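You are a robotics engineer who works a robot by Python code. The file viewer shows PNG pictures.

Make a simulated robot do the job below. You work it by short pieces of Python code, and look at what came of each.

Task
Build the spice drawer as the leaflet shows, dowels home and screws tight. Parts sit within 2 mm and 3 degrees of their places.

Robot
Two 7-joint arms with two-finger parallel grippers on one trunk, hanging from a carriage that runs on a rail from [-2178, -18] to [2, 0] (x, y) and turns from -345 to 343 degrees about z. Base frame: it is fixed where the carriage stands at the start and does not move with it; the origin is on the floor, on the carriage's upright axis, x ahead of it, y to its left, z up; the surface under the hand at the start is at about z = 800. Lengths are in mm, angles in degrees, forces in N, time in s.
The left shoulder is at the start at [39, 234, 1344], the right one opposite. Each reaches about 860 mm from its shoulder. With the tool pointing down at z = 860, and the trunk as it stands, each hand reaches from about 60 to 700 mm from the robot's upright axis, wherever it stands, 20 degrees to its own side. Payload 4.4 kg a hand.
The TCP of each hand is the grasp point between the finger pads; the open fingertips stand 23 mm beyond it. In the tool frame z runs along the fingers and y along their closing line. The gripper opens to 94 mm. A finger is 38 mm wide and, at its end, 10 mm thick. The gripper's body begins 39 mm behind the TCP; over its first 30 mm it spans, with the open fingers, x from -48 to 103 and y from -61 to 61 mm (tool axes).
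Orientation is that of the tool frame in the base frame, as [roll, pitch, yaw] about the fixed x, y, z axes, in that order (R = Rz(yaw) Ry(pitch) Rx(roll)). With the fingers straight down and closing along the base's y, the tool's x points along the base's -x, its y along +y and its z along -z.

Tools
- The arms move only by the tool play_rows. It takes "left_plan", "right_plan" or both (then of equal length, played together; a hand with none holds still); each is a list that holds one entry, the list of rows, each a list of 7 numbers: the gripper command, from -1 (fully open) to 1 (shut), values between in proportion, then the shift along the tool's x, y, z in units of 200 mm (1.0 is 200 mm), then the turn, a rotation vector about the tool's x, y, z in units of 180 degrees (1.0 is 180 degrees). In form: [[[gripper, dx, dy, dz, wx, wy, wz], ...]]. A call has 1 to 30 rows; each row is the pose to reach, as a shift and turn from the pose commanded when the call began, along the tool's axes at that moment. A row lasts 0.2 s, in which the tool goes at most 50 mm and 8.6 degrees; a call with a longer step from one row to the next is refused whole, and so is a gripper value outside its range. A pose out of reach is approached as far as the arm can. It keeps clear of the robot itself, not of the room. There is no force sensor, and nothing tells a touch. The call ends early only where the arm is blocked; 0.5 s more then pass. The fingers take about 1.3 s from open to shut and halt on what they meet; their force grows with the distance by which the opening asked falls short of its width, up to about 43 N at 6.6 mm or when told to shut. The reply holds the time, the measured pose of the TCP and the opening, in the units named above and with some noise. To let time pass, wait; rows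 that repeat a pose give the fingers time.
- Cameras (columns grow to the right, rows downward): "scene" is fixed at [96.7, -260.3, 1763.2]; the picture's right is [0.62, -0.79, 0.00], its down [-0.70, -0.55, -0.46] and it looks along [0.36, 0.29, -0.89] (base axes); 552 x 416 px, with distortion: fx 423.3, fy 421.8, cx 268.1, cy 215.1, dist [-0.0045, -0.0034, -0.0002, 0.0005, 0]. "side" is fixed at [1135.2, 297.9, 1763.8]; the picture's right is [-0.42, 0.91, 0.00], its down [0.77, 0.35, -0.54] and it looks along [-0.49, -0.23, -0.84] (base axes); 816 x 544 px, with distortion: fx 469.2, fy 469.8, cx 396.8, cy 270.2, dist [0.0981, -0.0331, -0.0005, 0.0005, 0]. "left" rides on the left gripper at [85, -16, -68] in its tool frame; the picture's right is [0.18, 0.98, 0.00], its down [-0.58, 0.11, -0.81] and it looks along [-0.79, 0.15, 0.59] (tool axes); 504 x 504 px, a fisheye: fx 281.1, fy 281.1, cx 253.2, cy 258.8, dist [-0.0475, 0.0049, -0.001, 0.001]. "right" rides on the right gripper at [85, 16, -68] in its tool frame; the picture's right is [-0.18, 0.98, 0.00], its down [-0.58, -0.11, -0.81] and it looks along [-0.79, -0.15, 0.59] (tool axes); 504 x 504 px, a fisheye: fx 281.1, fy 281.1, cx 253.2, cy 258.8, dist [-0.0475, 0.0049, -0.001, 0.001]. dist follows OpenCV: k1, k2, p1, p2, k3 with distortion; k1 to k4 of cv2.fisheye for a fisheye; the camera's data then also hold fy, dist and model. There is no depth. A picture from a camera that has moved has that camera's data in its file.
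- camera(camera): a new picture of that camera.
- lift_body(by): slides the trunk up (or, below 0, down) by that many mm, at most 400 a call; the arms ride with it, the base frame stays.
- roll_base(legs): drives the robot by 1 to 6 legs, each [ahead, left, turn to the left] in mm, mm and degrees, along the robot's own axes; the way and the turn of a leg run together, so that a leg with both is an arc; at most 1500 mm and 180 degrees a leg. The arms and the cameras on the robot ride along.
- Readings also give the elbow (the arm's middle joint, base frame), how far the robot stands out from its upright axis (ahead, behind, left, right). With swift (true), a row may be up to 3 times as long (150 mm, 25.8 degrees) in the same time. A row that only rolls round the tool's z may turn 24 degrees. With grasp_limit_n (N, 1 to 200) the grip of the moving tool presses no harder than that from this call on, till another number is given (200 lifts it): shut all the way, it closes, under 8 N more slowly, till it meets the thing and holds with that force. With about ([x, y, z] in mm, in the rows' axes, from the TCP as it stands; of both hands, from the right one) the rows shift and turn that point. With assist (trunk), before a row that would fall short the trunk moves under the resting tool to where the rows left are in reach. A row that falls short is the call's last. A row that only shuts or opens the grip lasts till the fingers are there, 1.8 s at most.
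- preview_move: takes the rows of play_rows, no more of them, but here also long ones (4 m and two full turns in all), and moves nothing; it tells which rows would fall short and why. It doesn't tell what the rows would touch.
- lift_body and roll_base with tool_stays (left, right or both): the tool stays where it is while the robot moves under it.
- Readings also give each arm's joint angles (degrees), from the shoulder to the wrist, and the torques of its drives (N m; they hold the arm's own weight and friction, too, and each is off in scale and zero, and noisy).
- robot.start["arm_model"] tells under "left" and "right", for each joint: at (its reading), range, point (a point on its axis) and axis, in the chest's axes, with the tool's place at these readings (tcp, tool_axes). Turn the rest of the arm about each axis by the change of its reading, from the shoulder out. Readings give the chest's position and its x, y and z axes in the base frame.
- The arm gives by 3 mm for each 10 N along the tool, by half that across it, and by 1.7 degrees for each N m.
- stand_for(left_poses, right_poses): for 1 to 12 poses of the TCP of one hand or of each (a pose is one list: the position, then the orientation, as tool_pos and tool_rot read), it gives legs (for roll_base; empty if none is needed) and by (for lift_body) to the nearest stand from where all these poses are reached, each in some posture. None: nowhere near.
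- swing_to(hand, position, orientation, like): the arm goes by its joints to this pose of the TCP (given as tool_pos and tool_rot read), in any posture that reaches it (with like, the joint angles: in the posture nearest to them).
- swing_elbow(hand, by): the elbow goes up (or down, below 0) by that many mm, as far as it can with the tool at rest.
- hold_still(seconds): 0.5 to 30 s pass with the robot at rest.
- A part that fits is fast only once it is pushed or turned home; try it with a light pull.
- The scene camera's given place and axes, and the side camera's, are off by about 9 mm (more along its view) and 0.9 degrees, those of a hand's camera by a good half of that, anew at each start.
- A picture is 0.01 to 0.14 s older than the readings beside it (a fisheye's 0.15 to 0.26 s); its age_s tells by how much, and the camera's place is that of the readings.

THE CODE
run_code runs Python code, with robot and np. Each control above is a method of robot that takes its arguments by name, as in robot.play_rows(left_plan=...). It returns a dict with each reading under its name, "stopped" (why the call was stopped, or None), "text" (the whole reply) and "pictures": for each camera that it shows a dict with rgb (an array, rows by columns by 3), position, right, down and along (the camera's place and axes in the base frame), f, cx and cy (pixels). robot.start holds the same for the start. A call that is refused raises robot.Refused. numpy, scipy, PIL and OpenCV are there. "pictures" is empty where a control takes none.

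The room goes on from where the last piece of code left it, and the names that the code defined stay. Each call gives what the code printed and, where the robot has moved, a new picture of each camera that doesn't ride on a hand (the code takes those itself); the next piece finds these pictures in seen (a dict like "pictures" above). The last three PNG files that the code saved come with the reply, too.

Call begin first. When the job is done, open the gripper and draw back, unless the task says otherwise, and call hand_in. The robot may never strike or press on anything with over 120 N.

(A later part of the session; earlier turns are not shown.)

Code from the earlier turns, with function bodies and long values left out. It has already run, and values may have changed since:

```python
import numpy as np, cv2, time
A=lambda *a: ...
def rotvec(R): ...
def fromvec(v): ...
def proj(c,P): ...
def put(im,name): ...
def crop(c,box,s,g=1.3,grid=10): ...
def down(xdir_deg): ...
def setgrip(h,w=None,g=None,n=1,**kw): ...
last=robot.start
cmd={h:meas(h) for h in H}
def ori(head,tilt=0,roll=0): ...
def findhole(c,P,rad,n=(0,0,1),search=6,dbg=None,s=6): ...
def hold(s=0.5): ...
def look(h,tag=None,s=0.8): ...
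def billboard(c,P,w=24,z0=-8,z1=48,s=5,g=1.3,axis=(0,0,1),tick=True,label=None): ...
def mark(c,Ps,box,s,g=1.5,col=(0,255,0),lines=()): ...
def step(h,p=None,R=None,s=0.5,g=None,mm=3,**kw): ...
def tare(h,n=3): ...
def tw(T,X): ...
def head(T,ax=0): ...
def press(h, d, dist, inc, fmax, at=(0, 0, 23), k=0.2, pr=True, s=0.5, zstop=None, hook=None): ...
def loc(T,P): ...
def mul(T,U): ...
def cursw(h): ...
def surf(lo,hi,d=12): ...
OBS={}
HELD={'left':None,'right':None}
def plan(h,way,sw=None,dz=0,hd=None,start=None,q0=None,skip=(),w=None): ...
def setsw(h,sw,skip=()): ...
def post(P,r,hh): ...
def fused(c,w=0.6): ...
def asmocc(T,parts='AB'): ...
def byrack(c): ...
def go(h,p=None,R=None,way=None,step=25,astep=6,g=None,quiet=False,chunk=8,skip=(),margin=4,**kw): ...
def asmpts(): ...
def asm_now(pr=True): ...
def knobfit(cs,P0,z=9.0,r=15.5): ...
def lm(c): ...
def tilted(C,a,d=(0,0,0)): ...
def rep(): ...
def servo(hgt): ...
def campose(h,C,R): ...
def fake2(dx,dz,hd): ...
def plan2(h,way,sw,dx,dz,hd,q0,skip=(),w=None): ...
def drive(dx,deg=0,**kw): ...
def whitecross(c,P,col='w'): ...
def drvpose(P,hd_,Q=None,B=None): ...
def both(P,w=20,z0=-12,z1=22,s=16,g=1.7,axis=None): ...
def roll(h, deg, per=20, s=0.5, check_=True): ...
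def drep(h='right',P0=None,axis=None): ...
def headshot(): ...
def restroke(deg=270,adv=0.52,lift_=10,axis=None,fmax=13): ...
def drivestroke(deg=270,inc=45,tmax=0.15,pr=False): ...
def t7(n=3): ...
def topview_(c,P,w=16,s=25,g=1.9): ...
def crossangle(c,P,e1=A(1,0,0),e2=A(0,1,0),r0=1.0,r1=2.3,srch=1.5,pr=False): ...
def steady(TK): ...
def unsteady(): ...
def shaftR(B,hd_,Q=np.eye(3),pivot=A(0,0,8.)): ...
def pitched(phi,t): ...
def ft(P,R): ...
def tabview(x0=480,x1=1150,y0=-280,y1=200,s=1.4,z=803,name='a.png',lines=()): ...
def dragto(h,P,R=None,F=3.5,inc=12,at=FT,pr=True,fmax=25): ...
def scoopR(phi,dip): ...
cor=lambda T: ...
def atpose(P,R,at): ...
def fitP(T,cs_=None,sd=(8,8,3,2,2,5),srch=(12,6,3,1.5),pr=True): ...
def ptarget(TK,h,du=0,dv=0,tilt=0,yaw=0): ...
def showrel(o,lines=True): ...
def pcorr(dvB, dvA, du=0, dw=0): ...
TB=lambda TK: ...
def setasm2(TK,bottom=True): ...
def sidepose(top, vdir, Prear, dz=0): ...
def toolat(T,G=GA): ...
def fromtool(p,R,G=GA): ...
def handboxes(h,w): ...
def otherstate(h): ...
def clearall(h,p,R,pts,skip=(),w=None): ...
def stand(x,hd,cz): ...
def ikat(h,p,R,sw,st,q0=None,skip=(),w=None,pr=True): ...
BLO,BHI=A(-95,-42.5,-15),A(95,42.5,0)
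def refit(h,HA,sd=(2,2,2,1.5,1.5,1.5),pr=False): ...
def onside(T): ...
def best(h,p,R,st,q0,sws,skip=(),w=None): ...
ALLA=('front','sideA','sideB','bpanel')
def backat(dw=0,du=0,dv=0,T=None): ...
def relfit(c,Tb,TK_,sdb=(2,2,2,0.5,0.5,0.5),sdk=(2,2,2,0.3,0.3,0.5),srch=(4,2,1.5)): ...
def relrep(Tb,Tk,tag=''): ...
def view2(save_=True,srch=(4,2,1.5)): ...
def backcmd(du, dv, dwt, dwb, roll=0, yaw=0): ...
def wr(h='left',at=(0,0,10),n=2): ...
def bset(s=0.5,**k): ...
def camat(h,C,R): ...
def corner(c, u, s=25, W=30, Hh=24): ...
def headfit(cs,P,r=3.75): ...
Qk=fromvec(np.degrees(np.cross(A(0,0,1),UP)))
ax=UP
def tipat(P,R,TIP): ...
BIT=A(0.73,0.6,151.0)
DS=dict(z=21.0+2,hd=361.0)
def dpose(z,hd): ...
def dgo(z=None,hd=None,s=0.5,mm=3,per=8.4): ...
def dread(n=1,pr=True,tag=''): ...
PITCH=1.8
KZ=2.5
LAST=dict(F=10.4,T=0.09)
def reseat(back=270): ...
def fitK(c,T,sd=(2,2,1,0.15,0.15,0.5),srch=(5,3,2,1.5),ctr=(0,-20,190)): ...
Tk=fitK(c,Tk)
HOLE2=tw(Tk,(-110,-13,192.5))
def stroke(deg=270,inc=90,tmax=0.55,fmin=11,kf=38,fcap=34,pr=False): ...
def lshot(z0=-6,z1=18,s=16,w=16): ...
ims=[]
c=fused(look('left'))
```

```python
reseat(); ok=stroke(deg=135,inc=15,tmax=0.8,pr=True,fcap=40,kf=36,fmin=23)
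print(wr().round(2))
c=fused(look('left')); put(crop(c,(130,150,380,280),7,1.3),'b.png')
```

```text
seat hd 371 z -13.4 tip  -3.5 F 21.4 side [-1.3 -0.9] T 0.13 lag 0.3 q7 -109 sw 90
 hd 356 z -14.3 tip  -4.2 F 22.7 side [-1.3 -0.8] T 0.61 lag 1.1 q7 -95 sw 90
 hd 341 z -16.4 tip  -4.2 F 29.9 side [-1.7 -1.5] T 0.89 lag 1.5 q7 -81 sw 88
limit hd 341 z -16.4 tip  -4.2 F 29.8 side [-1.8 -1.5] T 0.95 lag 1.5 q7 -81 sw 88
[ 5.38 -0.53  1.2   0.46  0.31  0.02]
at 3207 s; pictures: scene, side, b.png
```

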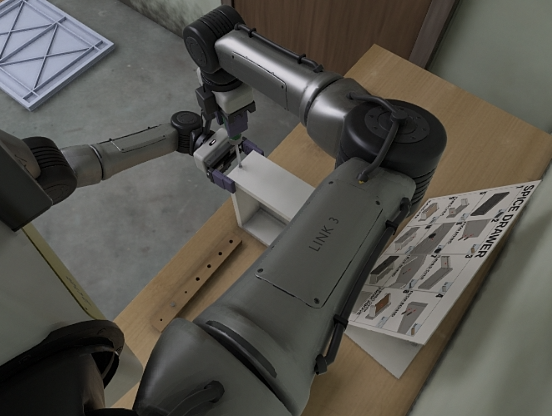

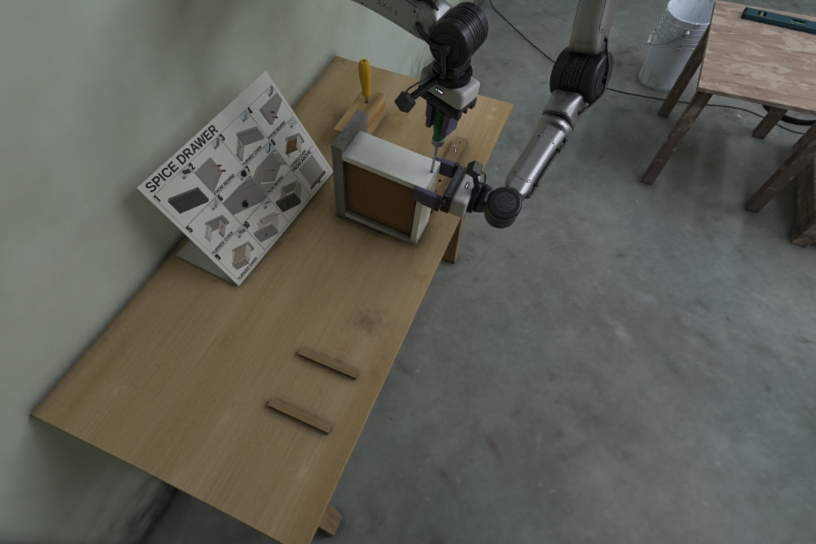

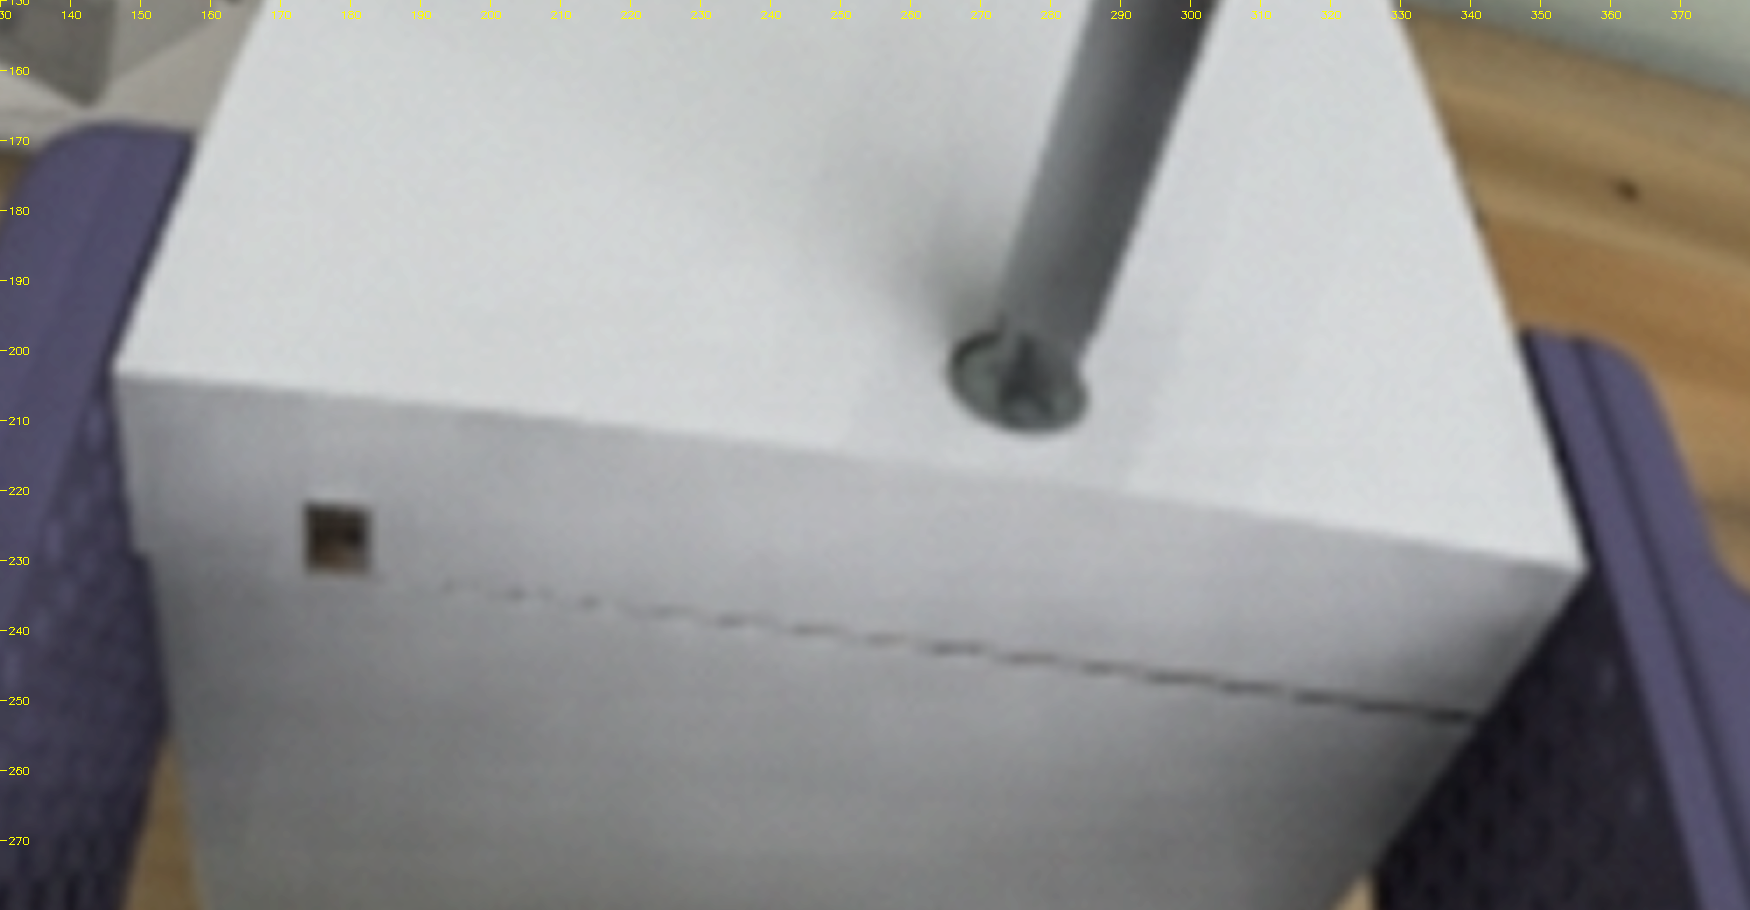

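```python
dgo(z=DS['z']-2,s=0); dgo(z=DS['z']-1.5); dread(3)
for i in range(5):
    dgo(hd=DS['hd']-4); fa,fl,T,zt=dread(4)
    if T>1.12: break
c=fused(look('left')); put(crop(c,(130,150,380,280),7,1.3),'b.png')
```

```text
hd 341 z -19.9 tip  -4.1 F 36.7 side [-2.2 -1.6] T 0.73 lag 1.6 q7 -81 sw 88
 hd 337 z -19.9 tip  -3.4 F 36.0 side [-2.1 -1.9] T 0.91 lag 1.7 q7 -77 sw 88
 hd 333 z -19.9 tip  -3.5 F 35.7 side [-1.4 -1.9] T 0.95 lag 2.0 q7 -73 sw 87
 hd 329 z -19.9 tip  -3.5 F 35.4 side [-1.7 -1.4] T 0.90 lag 1.9 q7 -69 sw 87
 hd 325 z -19.9 tip  -3.2 F 35.1 side [-1.2 -1.5] T 1.08 lag 2.3 q7 -66 sw 87
 hd 321 z -19.9 tip  -3.2 F 35.1 side [-0.9 -1.4] T 1.08 lag 2.2 q7 -62 sw 87
at 3224 s; pictures: scene, side, b.png
```

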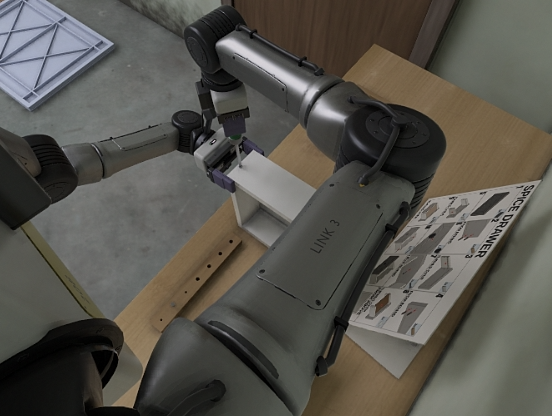

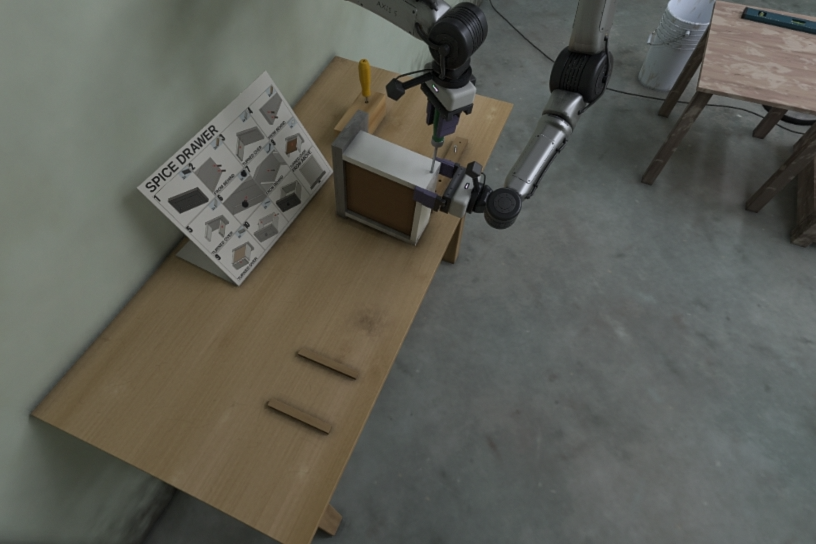

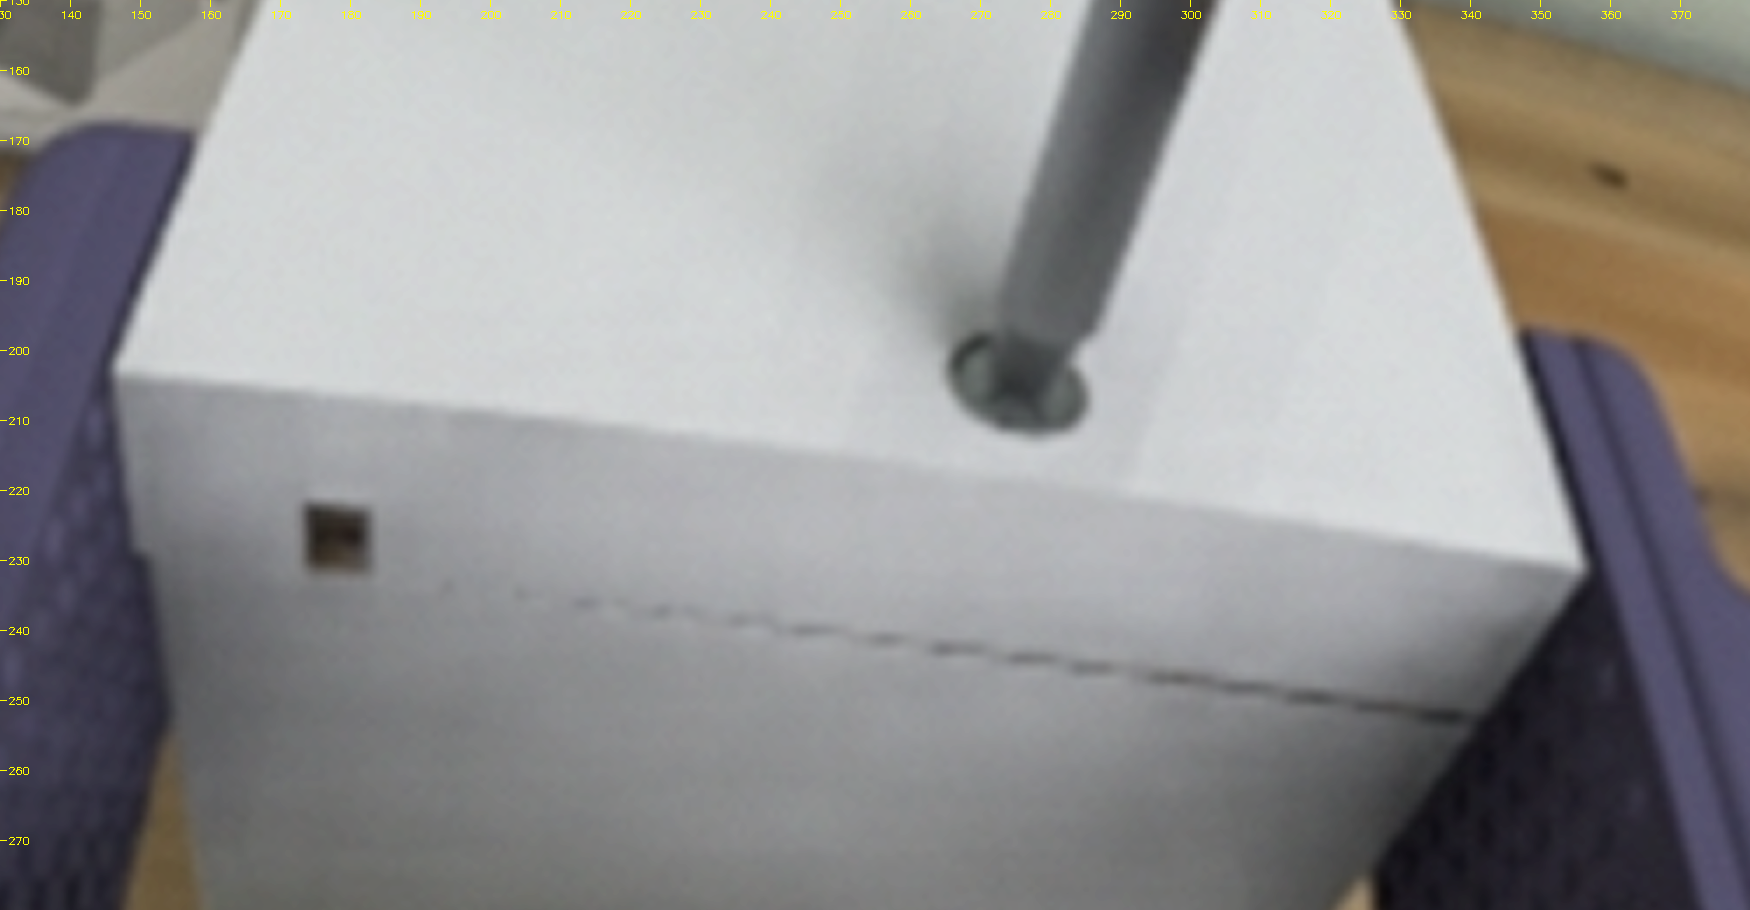

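```python
print(last['right_opening'])
dgo(hd=DS['hd']+2.5); dread(2)
dgo(z=-4,mm=3); dread(); dgo(z=12,mm=4); dread(2)
c=fused(look('left')); a=crop(c,(130,150,380,280),7,1.3); put(a,'a.png')
print(wr(n=3).round(2))
dgo(z=25,mm=6,s=0); dgo(hd=182)
cr2=fused(look('right')); u,v=proj(cr2,HOLE2).astype(int); put(crop(cr2,(u-70,v-70,u+70,v+60),8,1.0),'b.png')
```

```text
27.2
 hd 324 z -19.9 tip  -3.2 F 35.2 side [-1.3 -1.3] T 0.12 lag 0.3 q7 -62 sw 86
 hd 324 z  -4.0 tip  -3.7 F  6.2 side [0.3 0.3] T 0.66 lag -0.1 q7 -62 sw 86
 hd 324 z  12.0 tip  12.3 F  0.3 side [ 0.1 -0. ] T -0.01 lag -0.1 q7 -61 sw 86
[-1.19  1.49  1.15  0.26 -0.14  0.  ]
at 3238 s; pictures: scene, side, a.png, b.png
```

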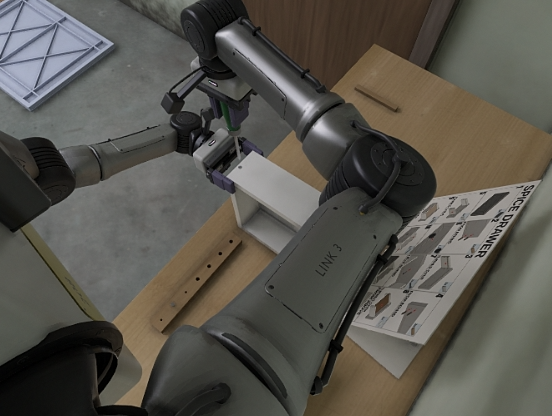

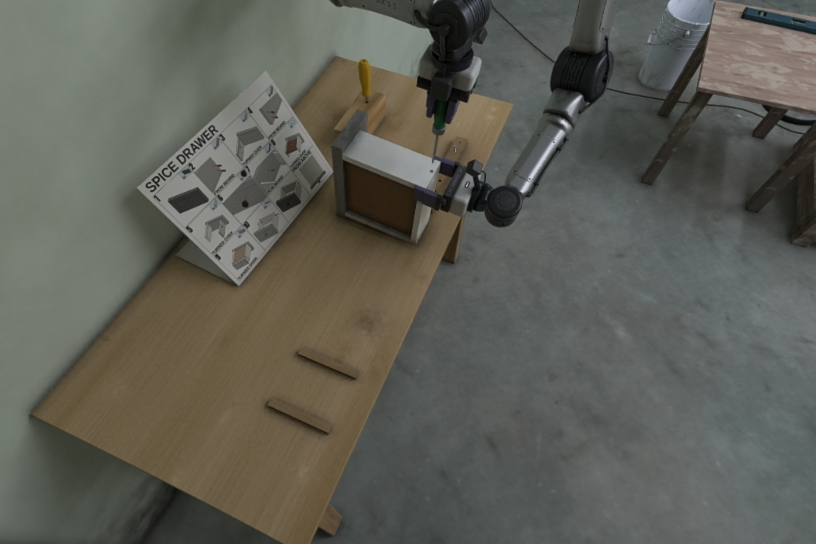

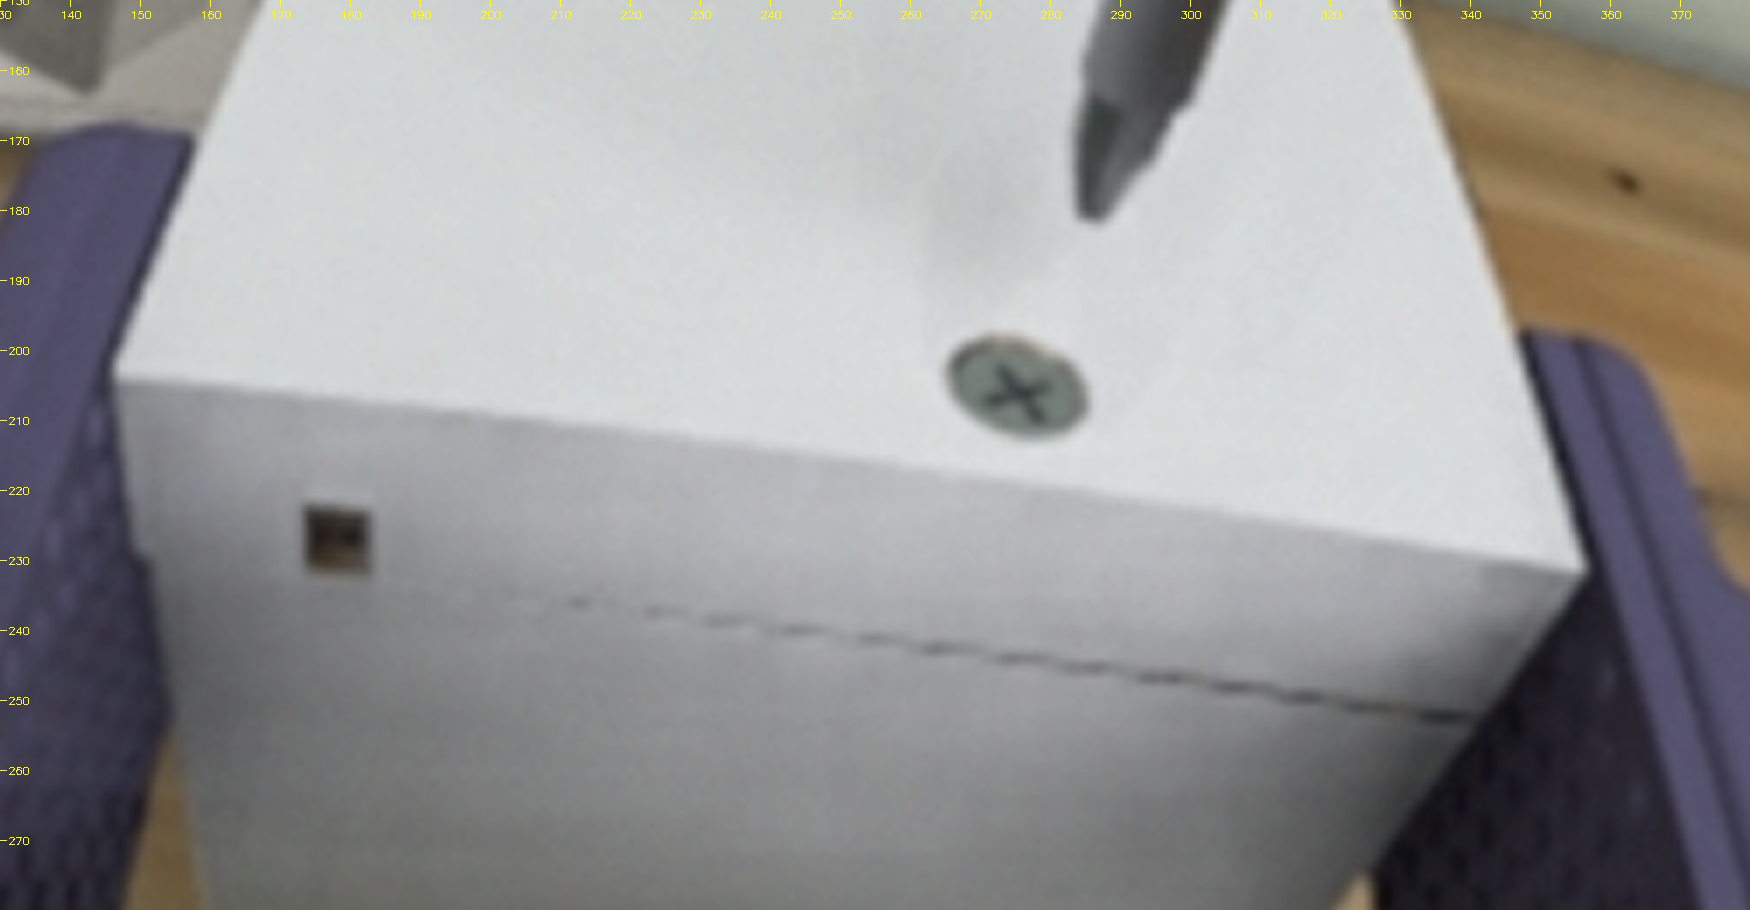

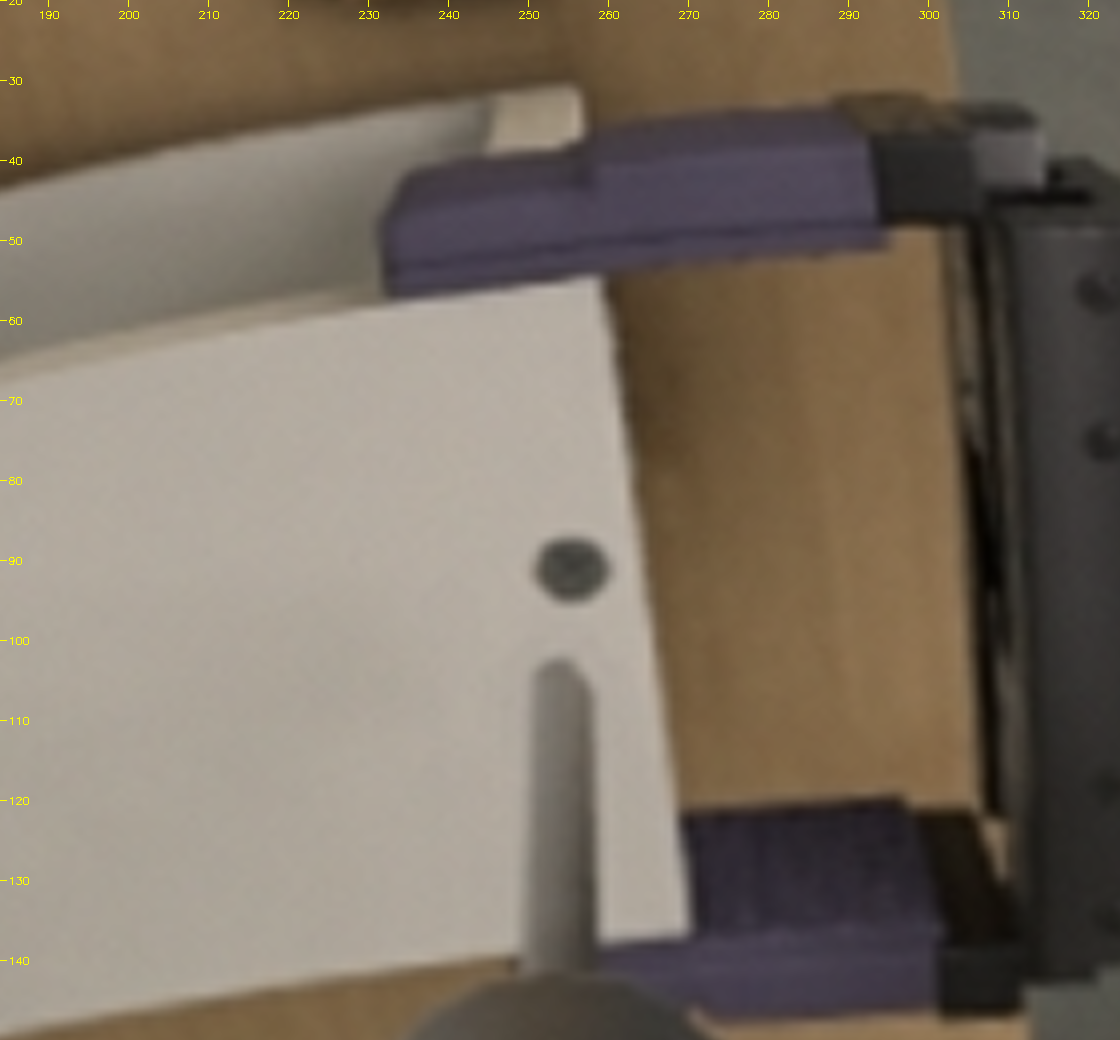

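```python
OBS.pop('wscrew')
go('right',A(365,65,1200),Qk@down(182),step=18,quiet=True)
go('right',A(340,40,1120),ori(182,-5),step=18); 
setsw('right',45)
go('right',A(325,20,1070),ori(182,-8),step=18); setsw('right',22)
go('right',A(280,-70,1045),ori(182,-8),step=15); setsw('right',12)
go('right',A(250,-170,1040),ori(182,-6),step=15)
if cursw('right')>20: setsw('right',12)
go('right',A(228,-225,1040),ori(182,-3),step=15)
if cursw('right')>22: setsw('right',15)
c=fused(look('right'))
Hh=A(216.5,-255.0,870.5); o=findhole(c,Hh,4.9,search=3); print(o['P'].round(2),o['r'],o['rms'])
put(mark(c,[Hh,tw(c['T'],BIT)],(180,50,300,150),8,1.4),'a.png')
```

```text
R [ 338.5   39.5 1119.9] err [-1.5 -0.5 -0.1] rerr [-0.3  0.1 -0. ] open 26.9 q [ 61   5 -97 106  55 -90  93] sw 73 elb [ 328 -286 1300]
sw 73 -> 46
R [ 325.1   20.6 1070.1] err [0.1 0.6 0.1] rerr [ 0.2  0.2 -0.1] open 26.9 q [ 37   9 -82 107  31 -99  77] sw 47 elb [ 230 -295 1191]
sw 47 -> 24
R [ 278.9  -68.  1044.8] err [-1.1  2.  -0.2] rerr [ 0.  -0.1  0. ] open 26.8 q [  14   18  -62  119   14 -103   57] sw 28 elb [  89 -342 1137]
sw 28 -> 16
R [ 248.8 -170.7 1038.9] err [-1.2 -0.7 -1.1] rerr [-0.1  0.1 -0. ] open 26.8 q [  -1   27  -44  127   15 -101   42] sw 29 elb [  -4 -390 1144]
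sw 29 -> 17
R [ 228.  -224.  1040.7] err [0.  1.  0.7] rerr [-0.3  0.2  0.1] open 26.8 q [ -12   26  -28  130   15 -103   28] sw 27 elb [ -64 -380 1144]
sw 27 -> 17
[ 217.61 -255.64  870.5 ] 5.213200434741661 0.09166026504667042
at 3253 s; pictures: scene, side, a.png
```

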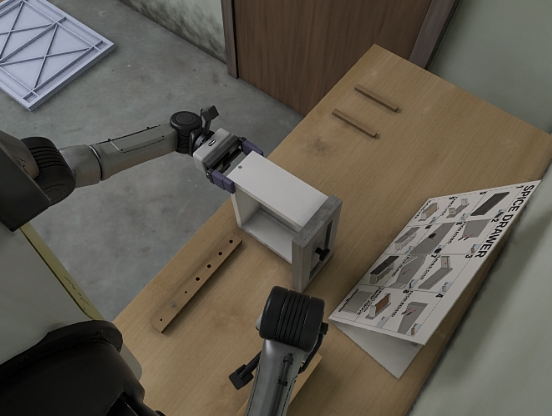

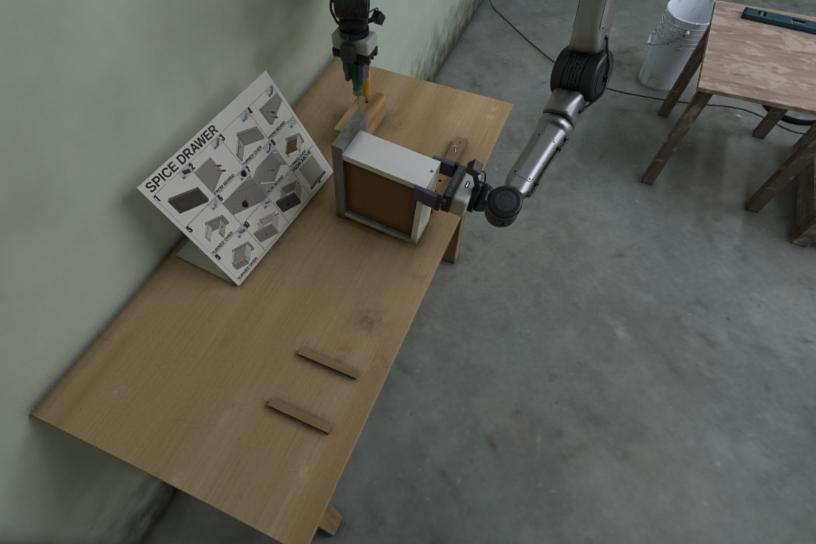

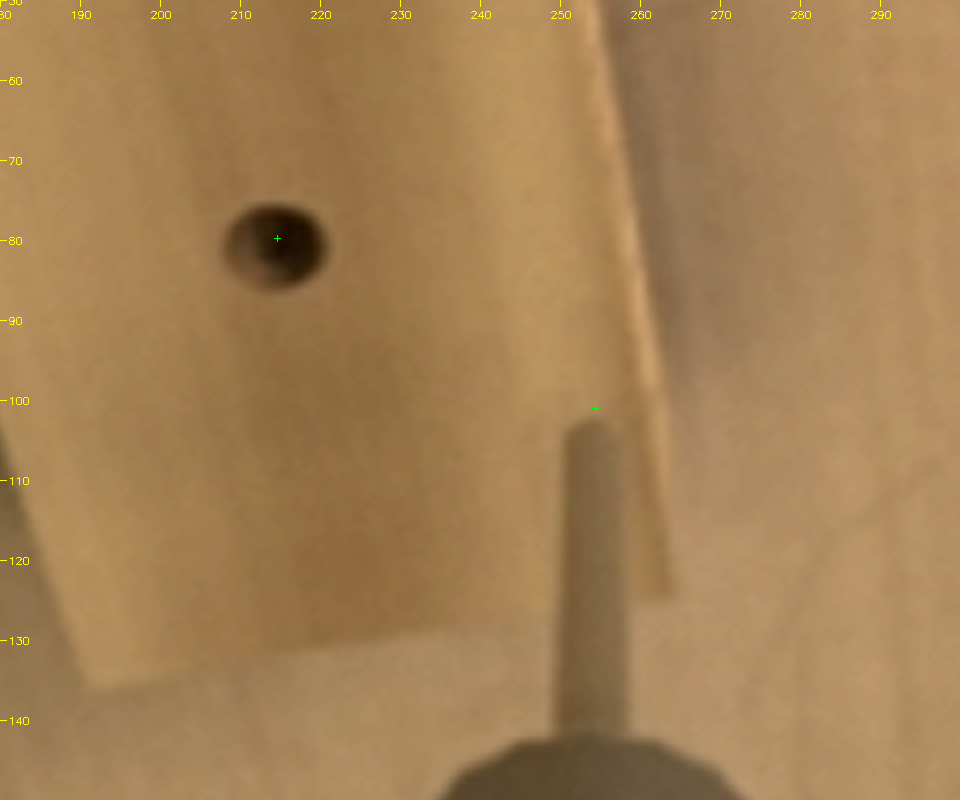

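```python
def putback(Hh):
    Rg1=down(182); B=A(-0.2,0.3,151.0)
    go('right',Hh+A(0,0,9)-Rg1@B,Rg1,step=8,skip=('block',)); tare('right')
    c=fused(look('right')); o=findhole(c,Hh,4.9,search=3); print(o['P'].round(2),o['rms'])
    im=mark(c,[Hh,tw(c['T'],B)],(225,65,285,135),9,1.6)
    log=press('right',A(0,0,-1),21,3.5,3,at=B,k=0.4)
    if log[-1][1]<3:
        log=press('right',A(0,0,-1),48,12,3,at=B,k=0.4)
        if log[-1][1]<3: log=press('right',A(0,0,-1),7.5,1.5,1.5,at=B,k=0.4)
    return im
put(putback(A(217.2,-255.4,870.5)),'a.png')
```

```text
R [ 216.8 -255.2 1030.5] err [-0.2  0.5  0. ] rerr [-0.1 -0.1 -0. ] open 26.8 q [ -18   21  -17  128   14 -104   17] sw 24 elb [ -91 -353 1143]
[ 216.87 -255.16  870.5 ] 0.48084460988401734
 3.5 cmd [ 217.  -255.7 1027. ] at [ 215.9 -254.4 1026.6] F [-0.  -0.  -0.4] 
 7.0 cmd [ 217.  -255.7 1023.5] at [ 217.6 -255.2 1024.5] F [-0.2 -0.   0.5] 
10.5 cmd [ 217.  -255.7 1020. ] at [ 215.1 -254.8 1019.8] F [-0.   0.1 -0.2] 
14.0 cmd [ 217.  -255.7 1016.5] at [ 216.6 -254.8 1016.8] F [-0.1  0.1 -0.1] 
17.5 cmd [ 217.  -255.7 1013. ] at [ 215.6 -255.6 1013.2] F [-0.1  0.   0.5] 
21.0 cmd [ 217.  -255.7 1009.5] at [ 216.5 -253.9 1009.5] F [-0.   0.2 -0.1] 
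12.0 cmd [ 217.  -255.7  997.5] at [ 216.6 -253.9  998. ] F [-0.   0.1 -0.3] 
24.0 cmd [ 217.  -255.7  985.5] at [ 216.9 -253.8  985.4] F [ 0.1  0.1 -0.5] 
36.0 cmd [ 217.  -255.7  973.5] at [ 216.7 -255.   974.6] F [-0.1  0.1  0.1] 
48.0 cmd [ 217.  -255.7  961.5] at [ 215.6 -254.5  961.3] F [-0.1  0.1  0.2] 
 1.5 cmd [ 217.  -255.7  960. ] at [ 216.4 -255.7  960.7] F [-0.1  0.1 -0.3] 
 3.0 cmd [ 217.  -255.7  958.5] at [ 215.7 -254.6  958. ] F [-0.   0.1 -0.3] 
 4.5 cmd [ 217.  -255.7  957. ] at [ 215.3 -255.   957. ] F [-0.   0.1 -0. ] 
 6.0 cmd [ 217.  -255.7  955.5] at [ 215.4 -254.9  956.8] F [-0.3 -0.1  3.8]
at 3274 s; pictures: scene, side, a.png
```

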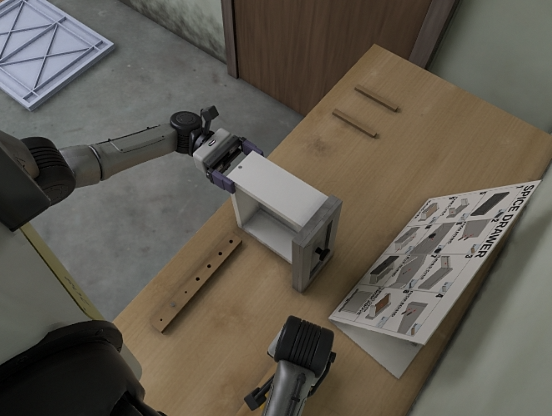

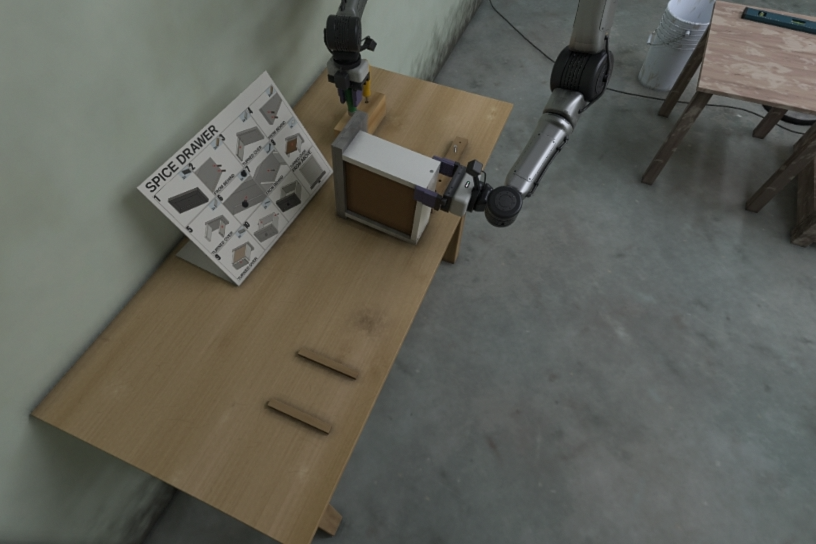

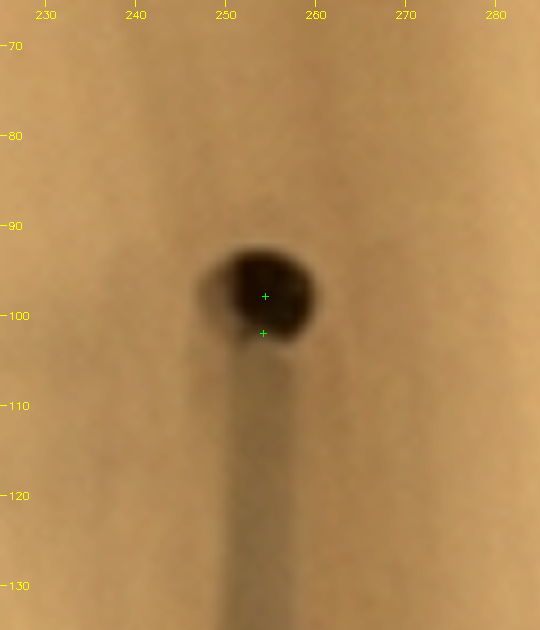

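```python
step('right',cmd['right'][0]+A(0,0,1.6)); setgrip('right',50); HELD['right']=None
go('right',cmd['right'][0]+A(0,0,82),step=12)
OBS['green']=post(A(216.5,-256),19,197)
setgrip('left',g=-1); hold(0.5)
go('left',cmd['left'][0]+cmd['left'][1]@A(0,0,-60),step=12,skip=ALLA+('back',))
c=fused(look('left')); TK=onside(fitK(c,Tk)); print(TK[0],head(TK,1))
def setall(T):
    setasm2(T); OBS['knob']=(T,A(-16,-16,-44),A(16,16,-26)); OBS['back']=(backat(T=T),BLO,BHI)
ALLP=('front','sideA','sideB','bpanel','knob','back')
setall(TK)
DPTS=np.vstack([asmpts(),surf((-16,-16,-44),(16,16,-26),16)])
Rtop=np.stack([A(0,0,1),A(-1,0,0),A(0,-1,0)],1); print(np.linalg.det(Rtop))
GA2=(A(-102.5,-3,80),Rtop); GB2=(A(102.5,-3,85),Rtop)
def upright(hd_rear,P,dz=0):
    a=np.radians(hd_rear); w=A(np.cos(a),np.sin(a),0); v=A(0,0,1); R=np.stack([np.cross(v,w),v,w],1)
    return A(P[0],P[1],863+dz)-w*200,R
TU=upright(180,(395,-15)); TS2=sidepose('B',90,(405,45))
g0=mul(TK,GA2); print(g0[0],g0[1].round(2)); g1=mul(TU,GA2); g2=mul(TU,GB2); g3=mul(TS2,GB2); print(g1[0],g2[0],g3[0],tw(TS2,(110,-13,192.5)))
for st in ((0,-8,1486),(0,-16,1440),(0,-22,1440),(0,-16,1400)):
    S=stand(*st); print('==',st)
    print('g0',best('left',*g0,S,(10,0,-60,90,0,-10,0),(0,20,40,60),ALLP,40))
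    print('g0pre',best('left',g0[0]-A(70,0,0),g0[1],S,(10,0,-60,90,0,-10,0),(0,20,40,60),ALLP,40))
    keepO={k:OBS.pop(k) for k in ALLP}
    print('g1',best('left',*g1,S,(30,10,-40,60,30,-80,60),(0,20,40,60),('table',),40))
    print('g2',best('left',*g2,S,(30,10,-40,60,30,-80,60),(20,40,60),('table',),40))
    print('g3',best('left',*g3,S,(26,6,-33,44,121,-77,-28),(0,20,40,60),('table',),40))
    OBS.update(keepO)
```

```text
R [ 216.1 -254.1  957. ] err [-0.9  1.6 -0.1] rerr [-0.1 -0.1 -0. ] open 49.7 q [-19  20 -19 116  12 -91  15] sw 24 elb [-100 -345 1139]
R [ 216.  -254.9 1038.5] err [-1.   0.8 -0.6] rerr [-0.1 -0.2 -0. ] open 49.7 q [ -18   21  -17  130   15 -106   17] sw 24 elb [ -93 -354 1141]
L [ 452.6   72.7 1000.2] err [-0.2 -0.1 -1.2] rerr [ 0.1  0.1 -0.1] open 94.2 q [  8  12  -9  63 111 -81  70] sw 21 elb [ 164  285 1128]
L [453.  132.2 995.7] err [ 0.1 -0.4 -1.1] rerr [-0.   0.1 -0.2] open 94.2 q [  8  16  -7  60 114 -87  68] sw 28 elb [ 160  314 1136]
[ 429.16 -134.29  925.6 ] 179.4988958748962
1.0
[ 432.93  -46.4  1021.39] [[ 0.01  0.    1.  ]
 [ 1.    0.08 -0.01]
 [-0.08  1.    0.  ]]
[515.   87.5 860. ] [ 510.  -117.5  860. ] [ 502.69   42.   1020.99] [ 394.93   32.   1019.9 ]
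== (0, -8, 1486)
g0 [(0, 24, 14), (20, 31, 14), (40, 34, 14), (60, 22, 14)]
g0pre [(0, 29, 53), (20, 34, 53), (40, 22, 53), (60, 10, 53)]
g1 [(0, 20, 93), (20, 27, 93), (40, 34, 93), (60, 38, 93)]
g2 []
g3 [(0, 24, 157), (20, 34, 157), (40, 38, 157), (60, 17, 157)]
== (0, -16, 1440)
g0 [(0, 28, 14), (20, 37, 14), (40, 28, 14), (60, 15, 14)]
g0pre [(0, 32, 53), (20, 30, 53), (40, 15, 53)]
g1 [(0, 23, 93), (20, 31, 93), (40, 36, 93), (60, 43, 93)]
g2 [(20, 18, 99), (40, 22, 99), (60, 25, 99)]
g3 [(0, 25, 157), (20, 37, 157), (40, 42, 157), (60, 21, 157)]
== (0, -22, 1440)
g0 [(0, 29, 14), (20, 39, 14), (40, 25, 14), (60, 11, 14)]
g0pre [(0, 34, 53), (20, 27, 53), (40, 11, 53)]
g1 [(0, 24, 93), (20, 30, 93), (40, 35, 93), (60, 42, 93)]
g2 [(20, 23, 99), (40, 29, 99), (60, 33, 99)]
g3 [(0, 24, 157), (20, 36, 157), (40, 43, 157), (60, 23, 157)]
== (0, -16, 1400)
g0 [(0, 28, 14), (20, 38, 14), (40, 27, 14), (60, 12, 14)]
g0pre [(0, 33, 53), (20, 30, 53), (40, 13, 53)]
g1 [(0, 23, 93), (20, 24, 93), (40, 30, 93), (60, 38, 93)]
g2 [(20, 20, 99), (40, 26, 99), (60, 29, 99)]
g3 [(0, 25, 157), (20, 37, 157), (40, 44, 157), (60, 24, 157)]
at 3282 s; pictures: scene, side
```

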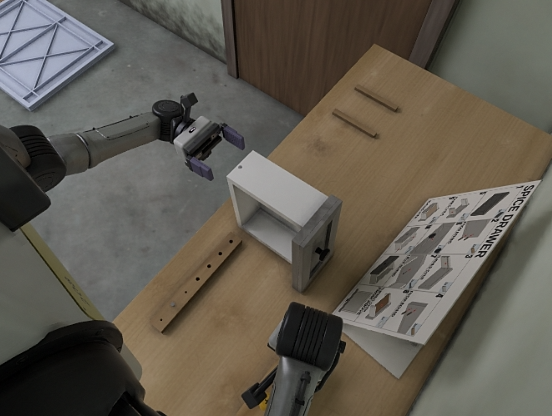

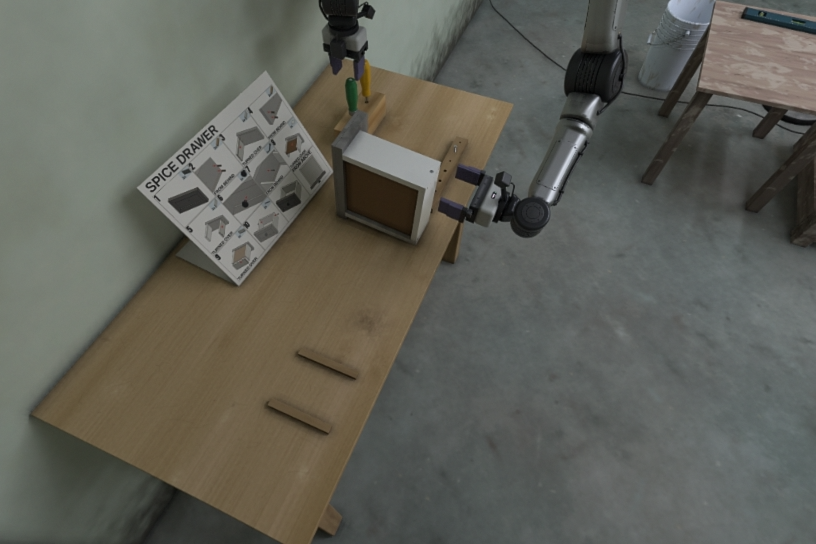

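```python
go('right',A(225,-262,1042),ori(182,-14),step=10)
def slerp(Ra,Rb,s): return Ra@fromvec(rotvec(Ra.T@Rb)*s)
R0=cmd['left'][1]; pre=g0[0]+g0[1]@A(0,0,-62)
WA=[(A(420,150,1020),slerp(R0,g0[1],0.15)),(A(350,100,1040),slerp(R0,g0[1],0.5)),(A(335,10,1030),slerp(R0,g0[1],0.85)),(pre,g0[1])]
for sw in (5,25,45): o=plan('left',WA,sw=sw,w=45)
qg=o[3]
def dkeys(T0,keys,Gt,step_=15,ast=4):
    way=[]; p,R=mul(T0,Gt)
    for T in keys: way.append(mul(T,Gt))
    return way
Rm=down(90)
WB=[(g0[0]+A(0,0,30),g0[1]),(A(470,-50,1045),slerp(g0[1],down(110),0.33)),(A(505,-30,1010),slerp(g0[1],down(120),0.66)),(A(530,20,950),down(130)),(g1[0]+A(0,0,50),g1[1]),(g1[0]+A(0,0,15),g1[1])]
keepO={k:OBS.pop(k) for k in ALLP}; HELD['left']=loc(GA2,DPTS)
for sw in (5,25,45):
    q=qg
    for a,b in zip([WB[0]]+WB[:-1],WB):
        if a is b: continue
        q=plan('left',[b],sw=sw,start=a,q0=q,w=15)[3]
    print()
OBS.update(keepO); HELD['left']=None
```

```text
R [ 223.9 -262.5 1043.3] err [-1.1 -0.5  1.3] rerr [ 0.  -0.1  0.1] open 49.7 q [-23  23 -15 133  11 -90  17] sw 28 elb [-125 -363 1152]
[('fing-sideA', 23), ('fing-back', 25), ('body-front', 47)] res 0 lim [  43   23   88   51 -104   17   80] q [ -1   7 -59  86 268 -66  16]
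[('fing-sideA', 23), ('fing-back', 25), ('body-front', 47)] res 0 lim [  47   35   71   51 -118   28   89] q [ 11  12 -76  86 282 -81  17]
[('fing-sideA', 23), ('fing-back', 25), ('body-front', 47)] res 0 lim [  52   36   52   51 -131   21  100] q [ 24  13 -94  86 295 -94  22]
[('held-rack', 13), ('held-table', 17), ('held-block', 59)] res 0 lim [  67   23   98   51 -148   51  154] q [  5   0 -43  93 312 -64 -18]
[('held-rack', 1), ('held-table', 19), ('held-block', 60)] res 0 lim [  72   19  105   51 -177   36  146] q [ 13  -4 -32  85 341 -79 -26]
[('held-rack', 27), ('held-table', 43), ('hand-leaf', 63)] res 0 lim [  80   19  116   60 -200   28  147] q [ 24  -4 -19  64 364 -87 -23]
[('held-rack', 43), ('held-table', 52), ('hand-leaf', 78)] res 0 lim [  85   19  128   62 -200   28  152] q [ 19   0 -13  65 364 -83  20]
[('held-table', 17), ('held-rack', 29), ('fing-table', 54)] res 0 lim [  85   22  134   54 -200   34  152] q [ 20  -1 -13  56 364 -76  20]

[('held-rack', 13), ('held-table', 17), ('held-block', 59)] res 0 lim [  78   32   82   51 -156   41  162] q [ 16   9 -58  93 320 -74  -6]
[('held-rack', 1), ('held-table', 19), ('held-block', 60)] res 0 lim [  82   29   90   51 -188   33  160] q [ 22   6 -48  85 352 -82 -12]
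[('held-rack', 27), ('held-table', 43), ('hand-leaf', 63)] res 0 lim [  88   28  100   60 -216   30  160] q [ 28   5 -36  64 380 -85 -12]
[('held-rack', 43), ('held-table', 52), ('hand-leaf', 78)] res 0 lim [  88   28  111   62 -216   30  141] q [ 22   9 -31  65 379 -81  31]
[('held-table', 17), ('held-rack', 29), ('fing-table', 54)] res 0 lim [  89   30  116   54 -215   36  141] q [ 24   7 -31  56 378 -74  30]

[('held-rack', 13), ('held-table', 17), ('held-block', 59)] res 0 lim [  91   37   64   51 -167   30  156] q [ 29  14 -76  93 331 -83   7]
[('held-rack', 1), ('held-table', 19), ('held-block', 60)] res 0 lim [  95   36   73   51 -200   32  166] q [ 32  13 -65  85 364 -83   3]
[('held-rack', 27), ('held-table', 43), ('hand-leaf', 63)] res 0 lim [  98   34   83   60 -231   33  169] q [ 36  11 -55  64 395 -80  -2]
[('held-rack', 43), ('held-table', 52), ('hand-leaf', 78)] res 0 lim [  95   35   92   62 -231   35  130] q [ 29  17 -49  65 393 -76  42]
[('held-table', 17), ('held-rack', 29), ('fing-table', 54)] res 0 lim [  95   37   97   54 -229   41  131] q [ 29  14 -50  56 393 -70  39]
at 3283 s; pictures: scene, side
```

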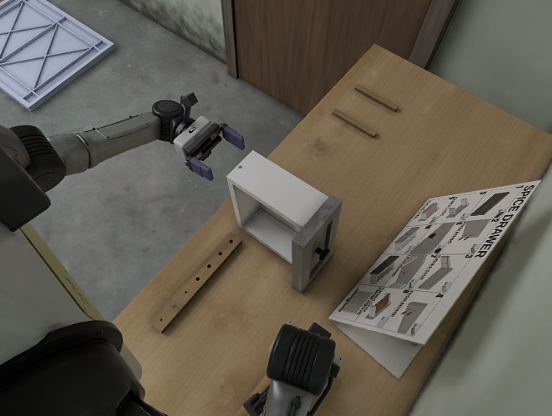

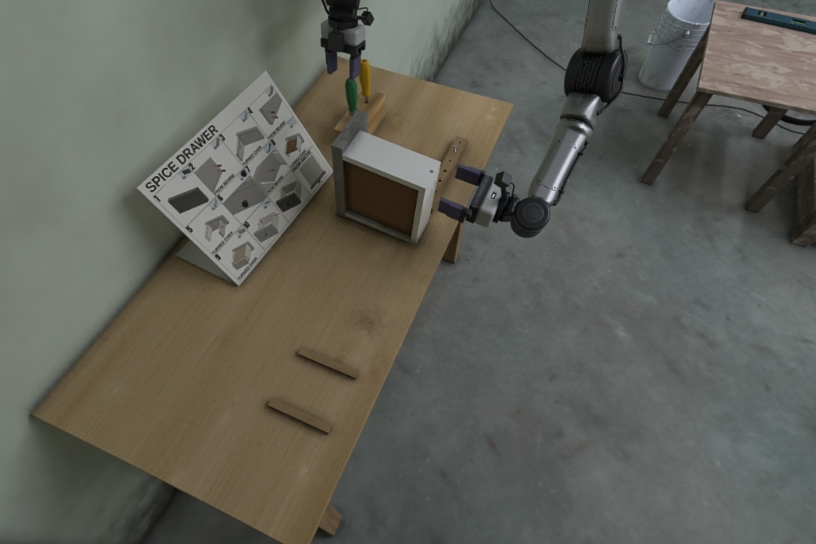

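```python
WA=[(A(420,160,1070),slerp(R0,down(200),0.5)),(A(350,130,1070),down(190)),(A(290,70,1060),down(120)),(A(320,-10,1040),slerp(down(100),g0[1],0.5)),(pre,g0[1])]
for sw in (10,30,50): o=plan('left',WA,sw=sw,w=45)
qg=o[3]
WB=[(g0[0]+A(0,0,30),g0[1]),(g0[0]+A(40,0,35),g0[1]),(A(530,-50,1050),slerp(g0[1],down(110),0.33)),(A(545,-20,1010),slerp(g0[1],down(120),0.66)),(A(540,30,950),down(130)),(g1[0]+A(0,0,50),g1[1]),(g1[0]+A(0,0,15),g1[1])]
keepO={k:OBS.pop(k) for k in ALLP}; HELD['left']=loc(GA2,DPTS)
for sw in (10,40):
    q=qg
    for a,b in zip(WB[:-1],WB[1:]):
        q=plan('left',[b],sw=sw,start=a,q0=q,w=15)[3]
    print()
OBS.update(keepO); HELD['left']=None
```

```text
[('fing-sideA', 23), ('fing-back', 40), ('body-front', 47)] res 0 lim [ 61  31  84  18  68  -4 100] q [  2   8 -63  86 -88 -70  16]
[('fing-sideA', 23), ('fing-back', 40), ('body-front', 47)] res 0 lim [69 35 66 18 51  4 97] q [ 14  12 -81  86 -75 -84  18]
[('fing-sideA', 23), ('fing-back', 40), ('body-front', 47)] res 0 lim [75 36 48 18 34 13 94] q [ 27  13 -99  86 -61 -98  24]
[('held-table', 34), ('held-rack', 43), ('hand-leaf', 84)] res 0 lim [ 70  27  96  58  77  57 161] q [  6   4 -48  84 -87 -55  11]
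[('held-table', 22), ('held-rack', 41), ('hand-leaf', 75)] res 0 lim [ 72  22 100  57  83  54 153] q [ 13  -1 -40  86 -43 -61 -19]
[('held-rack', 16), ('held-table', 23), ('hand-leaf', 72)] res 0 lim [ 79  21 107  58 124  38 146] q [ 19  -2 -32  79 -15 -77 -26]
[('held-rack', 24), ('held-table', 43), ('hand-leaf', 75)] res 0 lim [ 86  21 116  60 151  28 147] q [ 26  -1 -22  62   8 -87 -22]
[('held-rack', 43), ('held-table', 52), ('hand-leaf', 85)] res 0 lim [ 85  22 125  60 156  29 149] q [ 19   2 -17  65   8 -83  23]
[('held-table', 17), ('held-rack', 29), ('fing-table', 54)] res 0 lim [ 86  24 129  54 157  34 149] q [ 21   1 -18  56   7 -76  22]

[('held-table', 34), ('held-rack', 43), ('hand-leaf', 84)] res 0 lim [ 87  36  69  58  96  35 156] q [ 22  13 -74  84 -68 -76  16]
[('held-table', 22), ('held-rack', 41), ('hand-leaf', 75)] res 0 lim [ 88  34  74  57 101  40 158] q [ 28  11 -65  86 -30 -74   0]
[('held-rack', 16), ('held-table', 23), ('hand-leaf', 72)] res 0 lim [ 94  33  83  58 138  36 167] q [ 32  10 -57  79   3 -79  -5]
[('held-rack', 24), ('held-table', 43), ('hand-leaf', 75)] res 0 lim [ 98  33  91  60 132  34 166] q [ 34  10 -49  62  32 -81  -6]
[('held-rack', 43), ('held-table', 52), ('hand-leaf', 85)] res 0 lim [ 93  34  98  60 133  34 133] q [ 27  15 -45  65  29 -78  39]
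[('held-table', 17), ('held-rack', 29), ('fing-table', 54)] res 0 lim [ 93  35 101  54 135  40 133] q [ 28  12 -46  56  29 -71  37]
at 3283 s; pictures: none, as the robot has not moved
```

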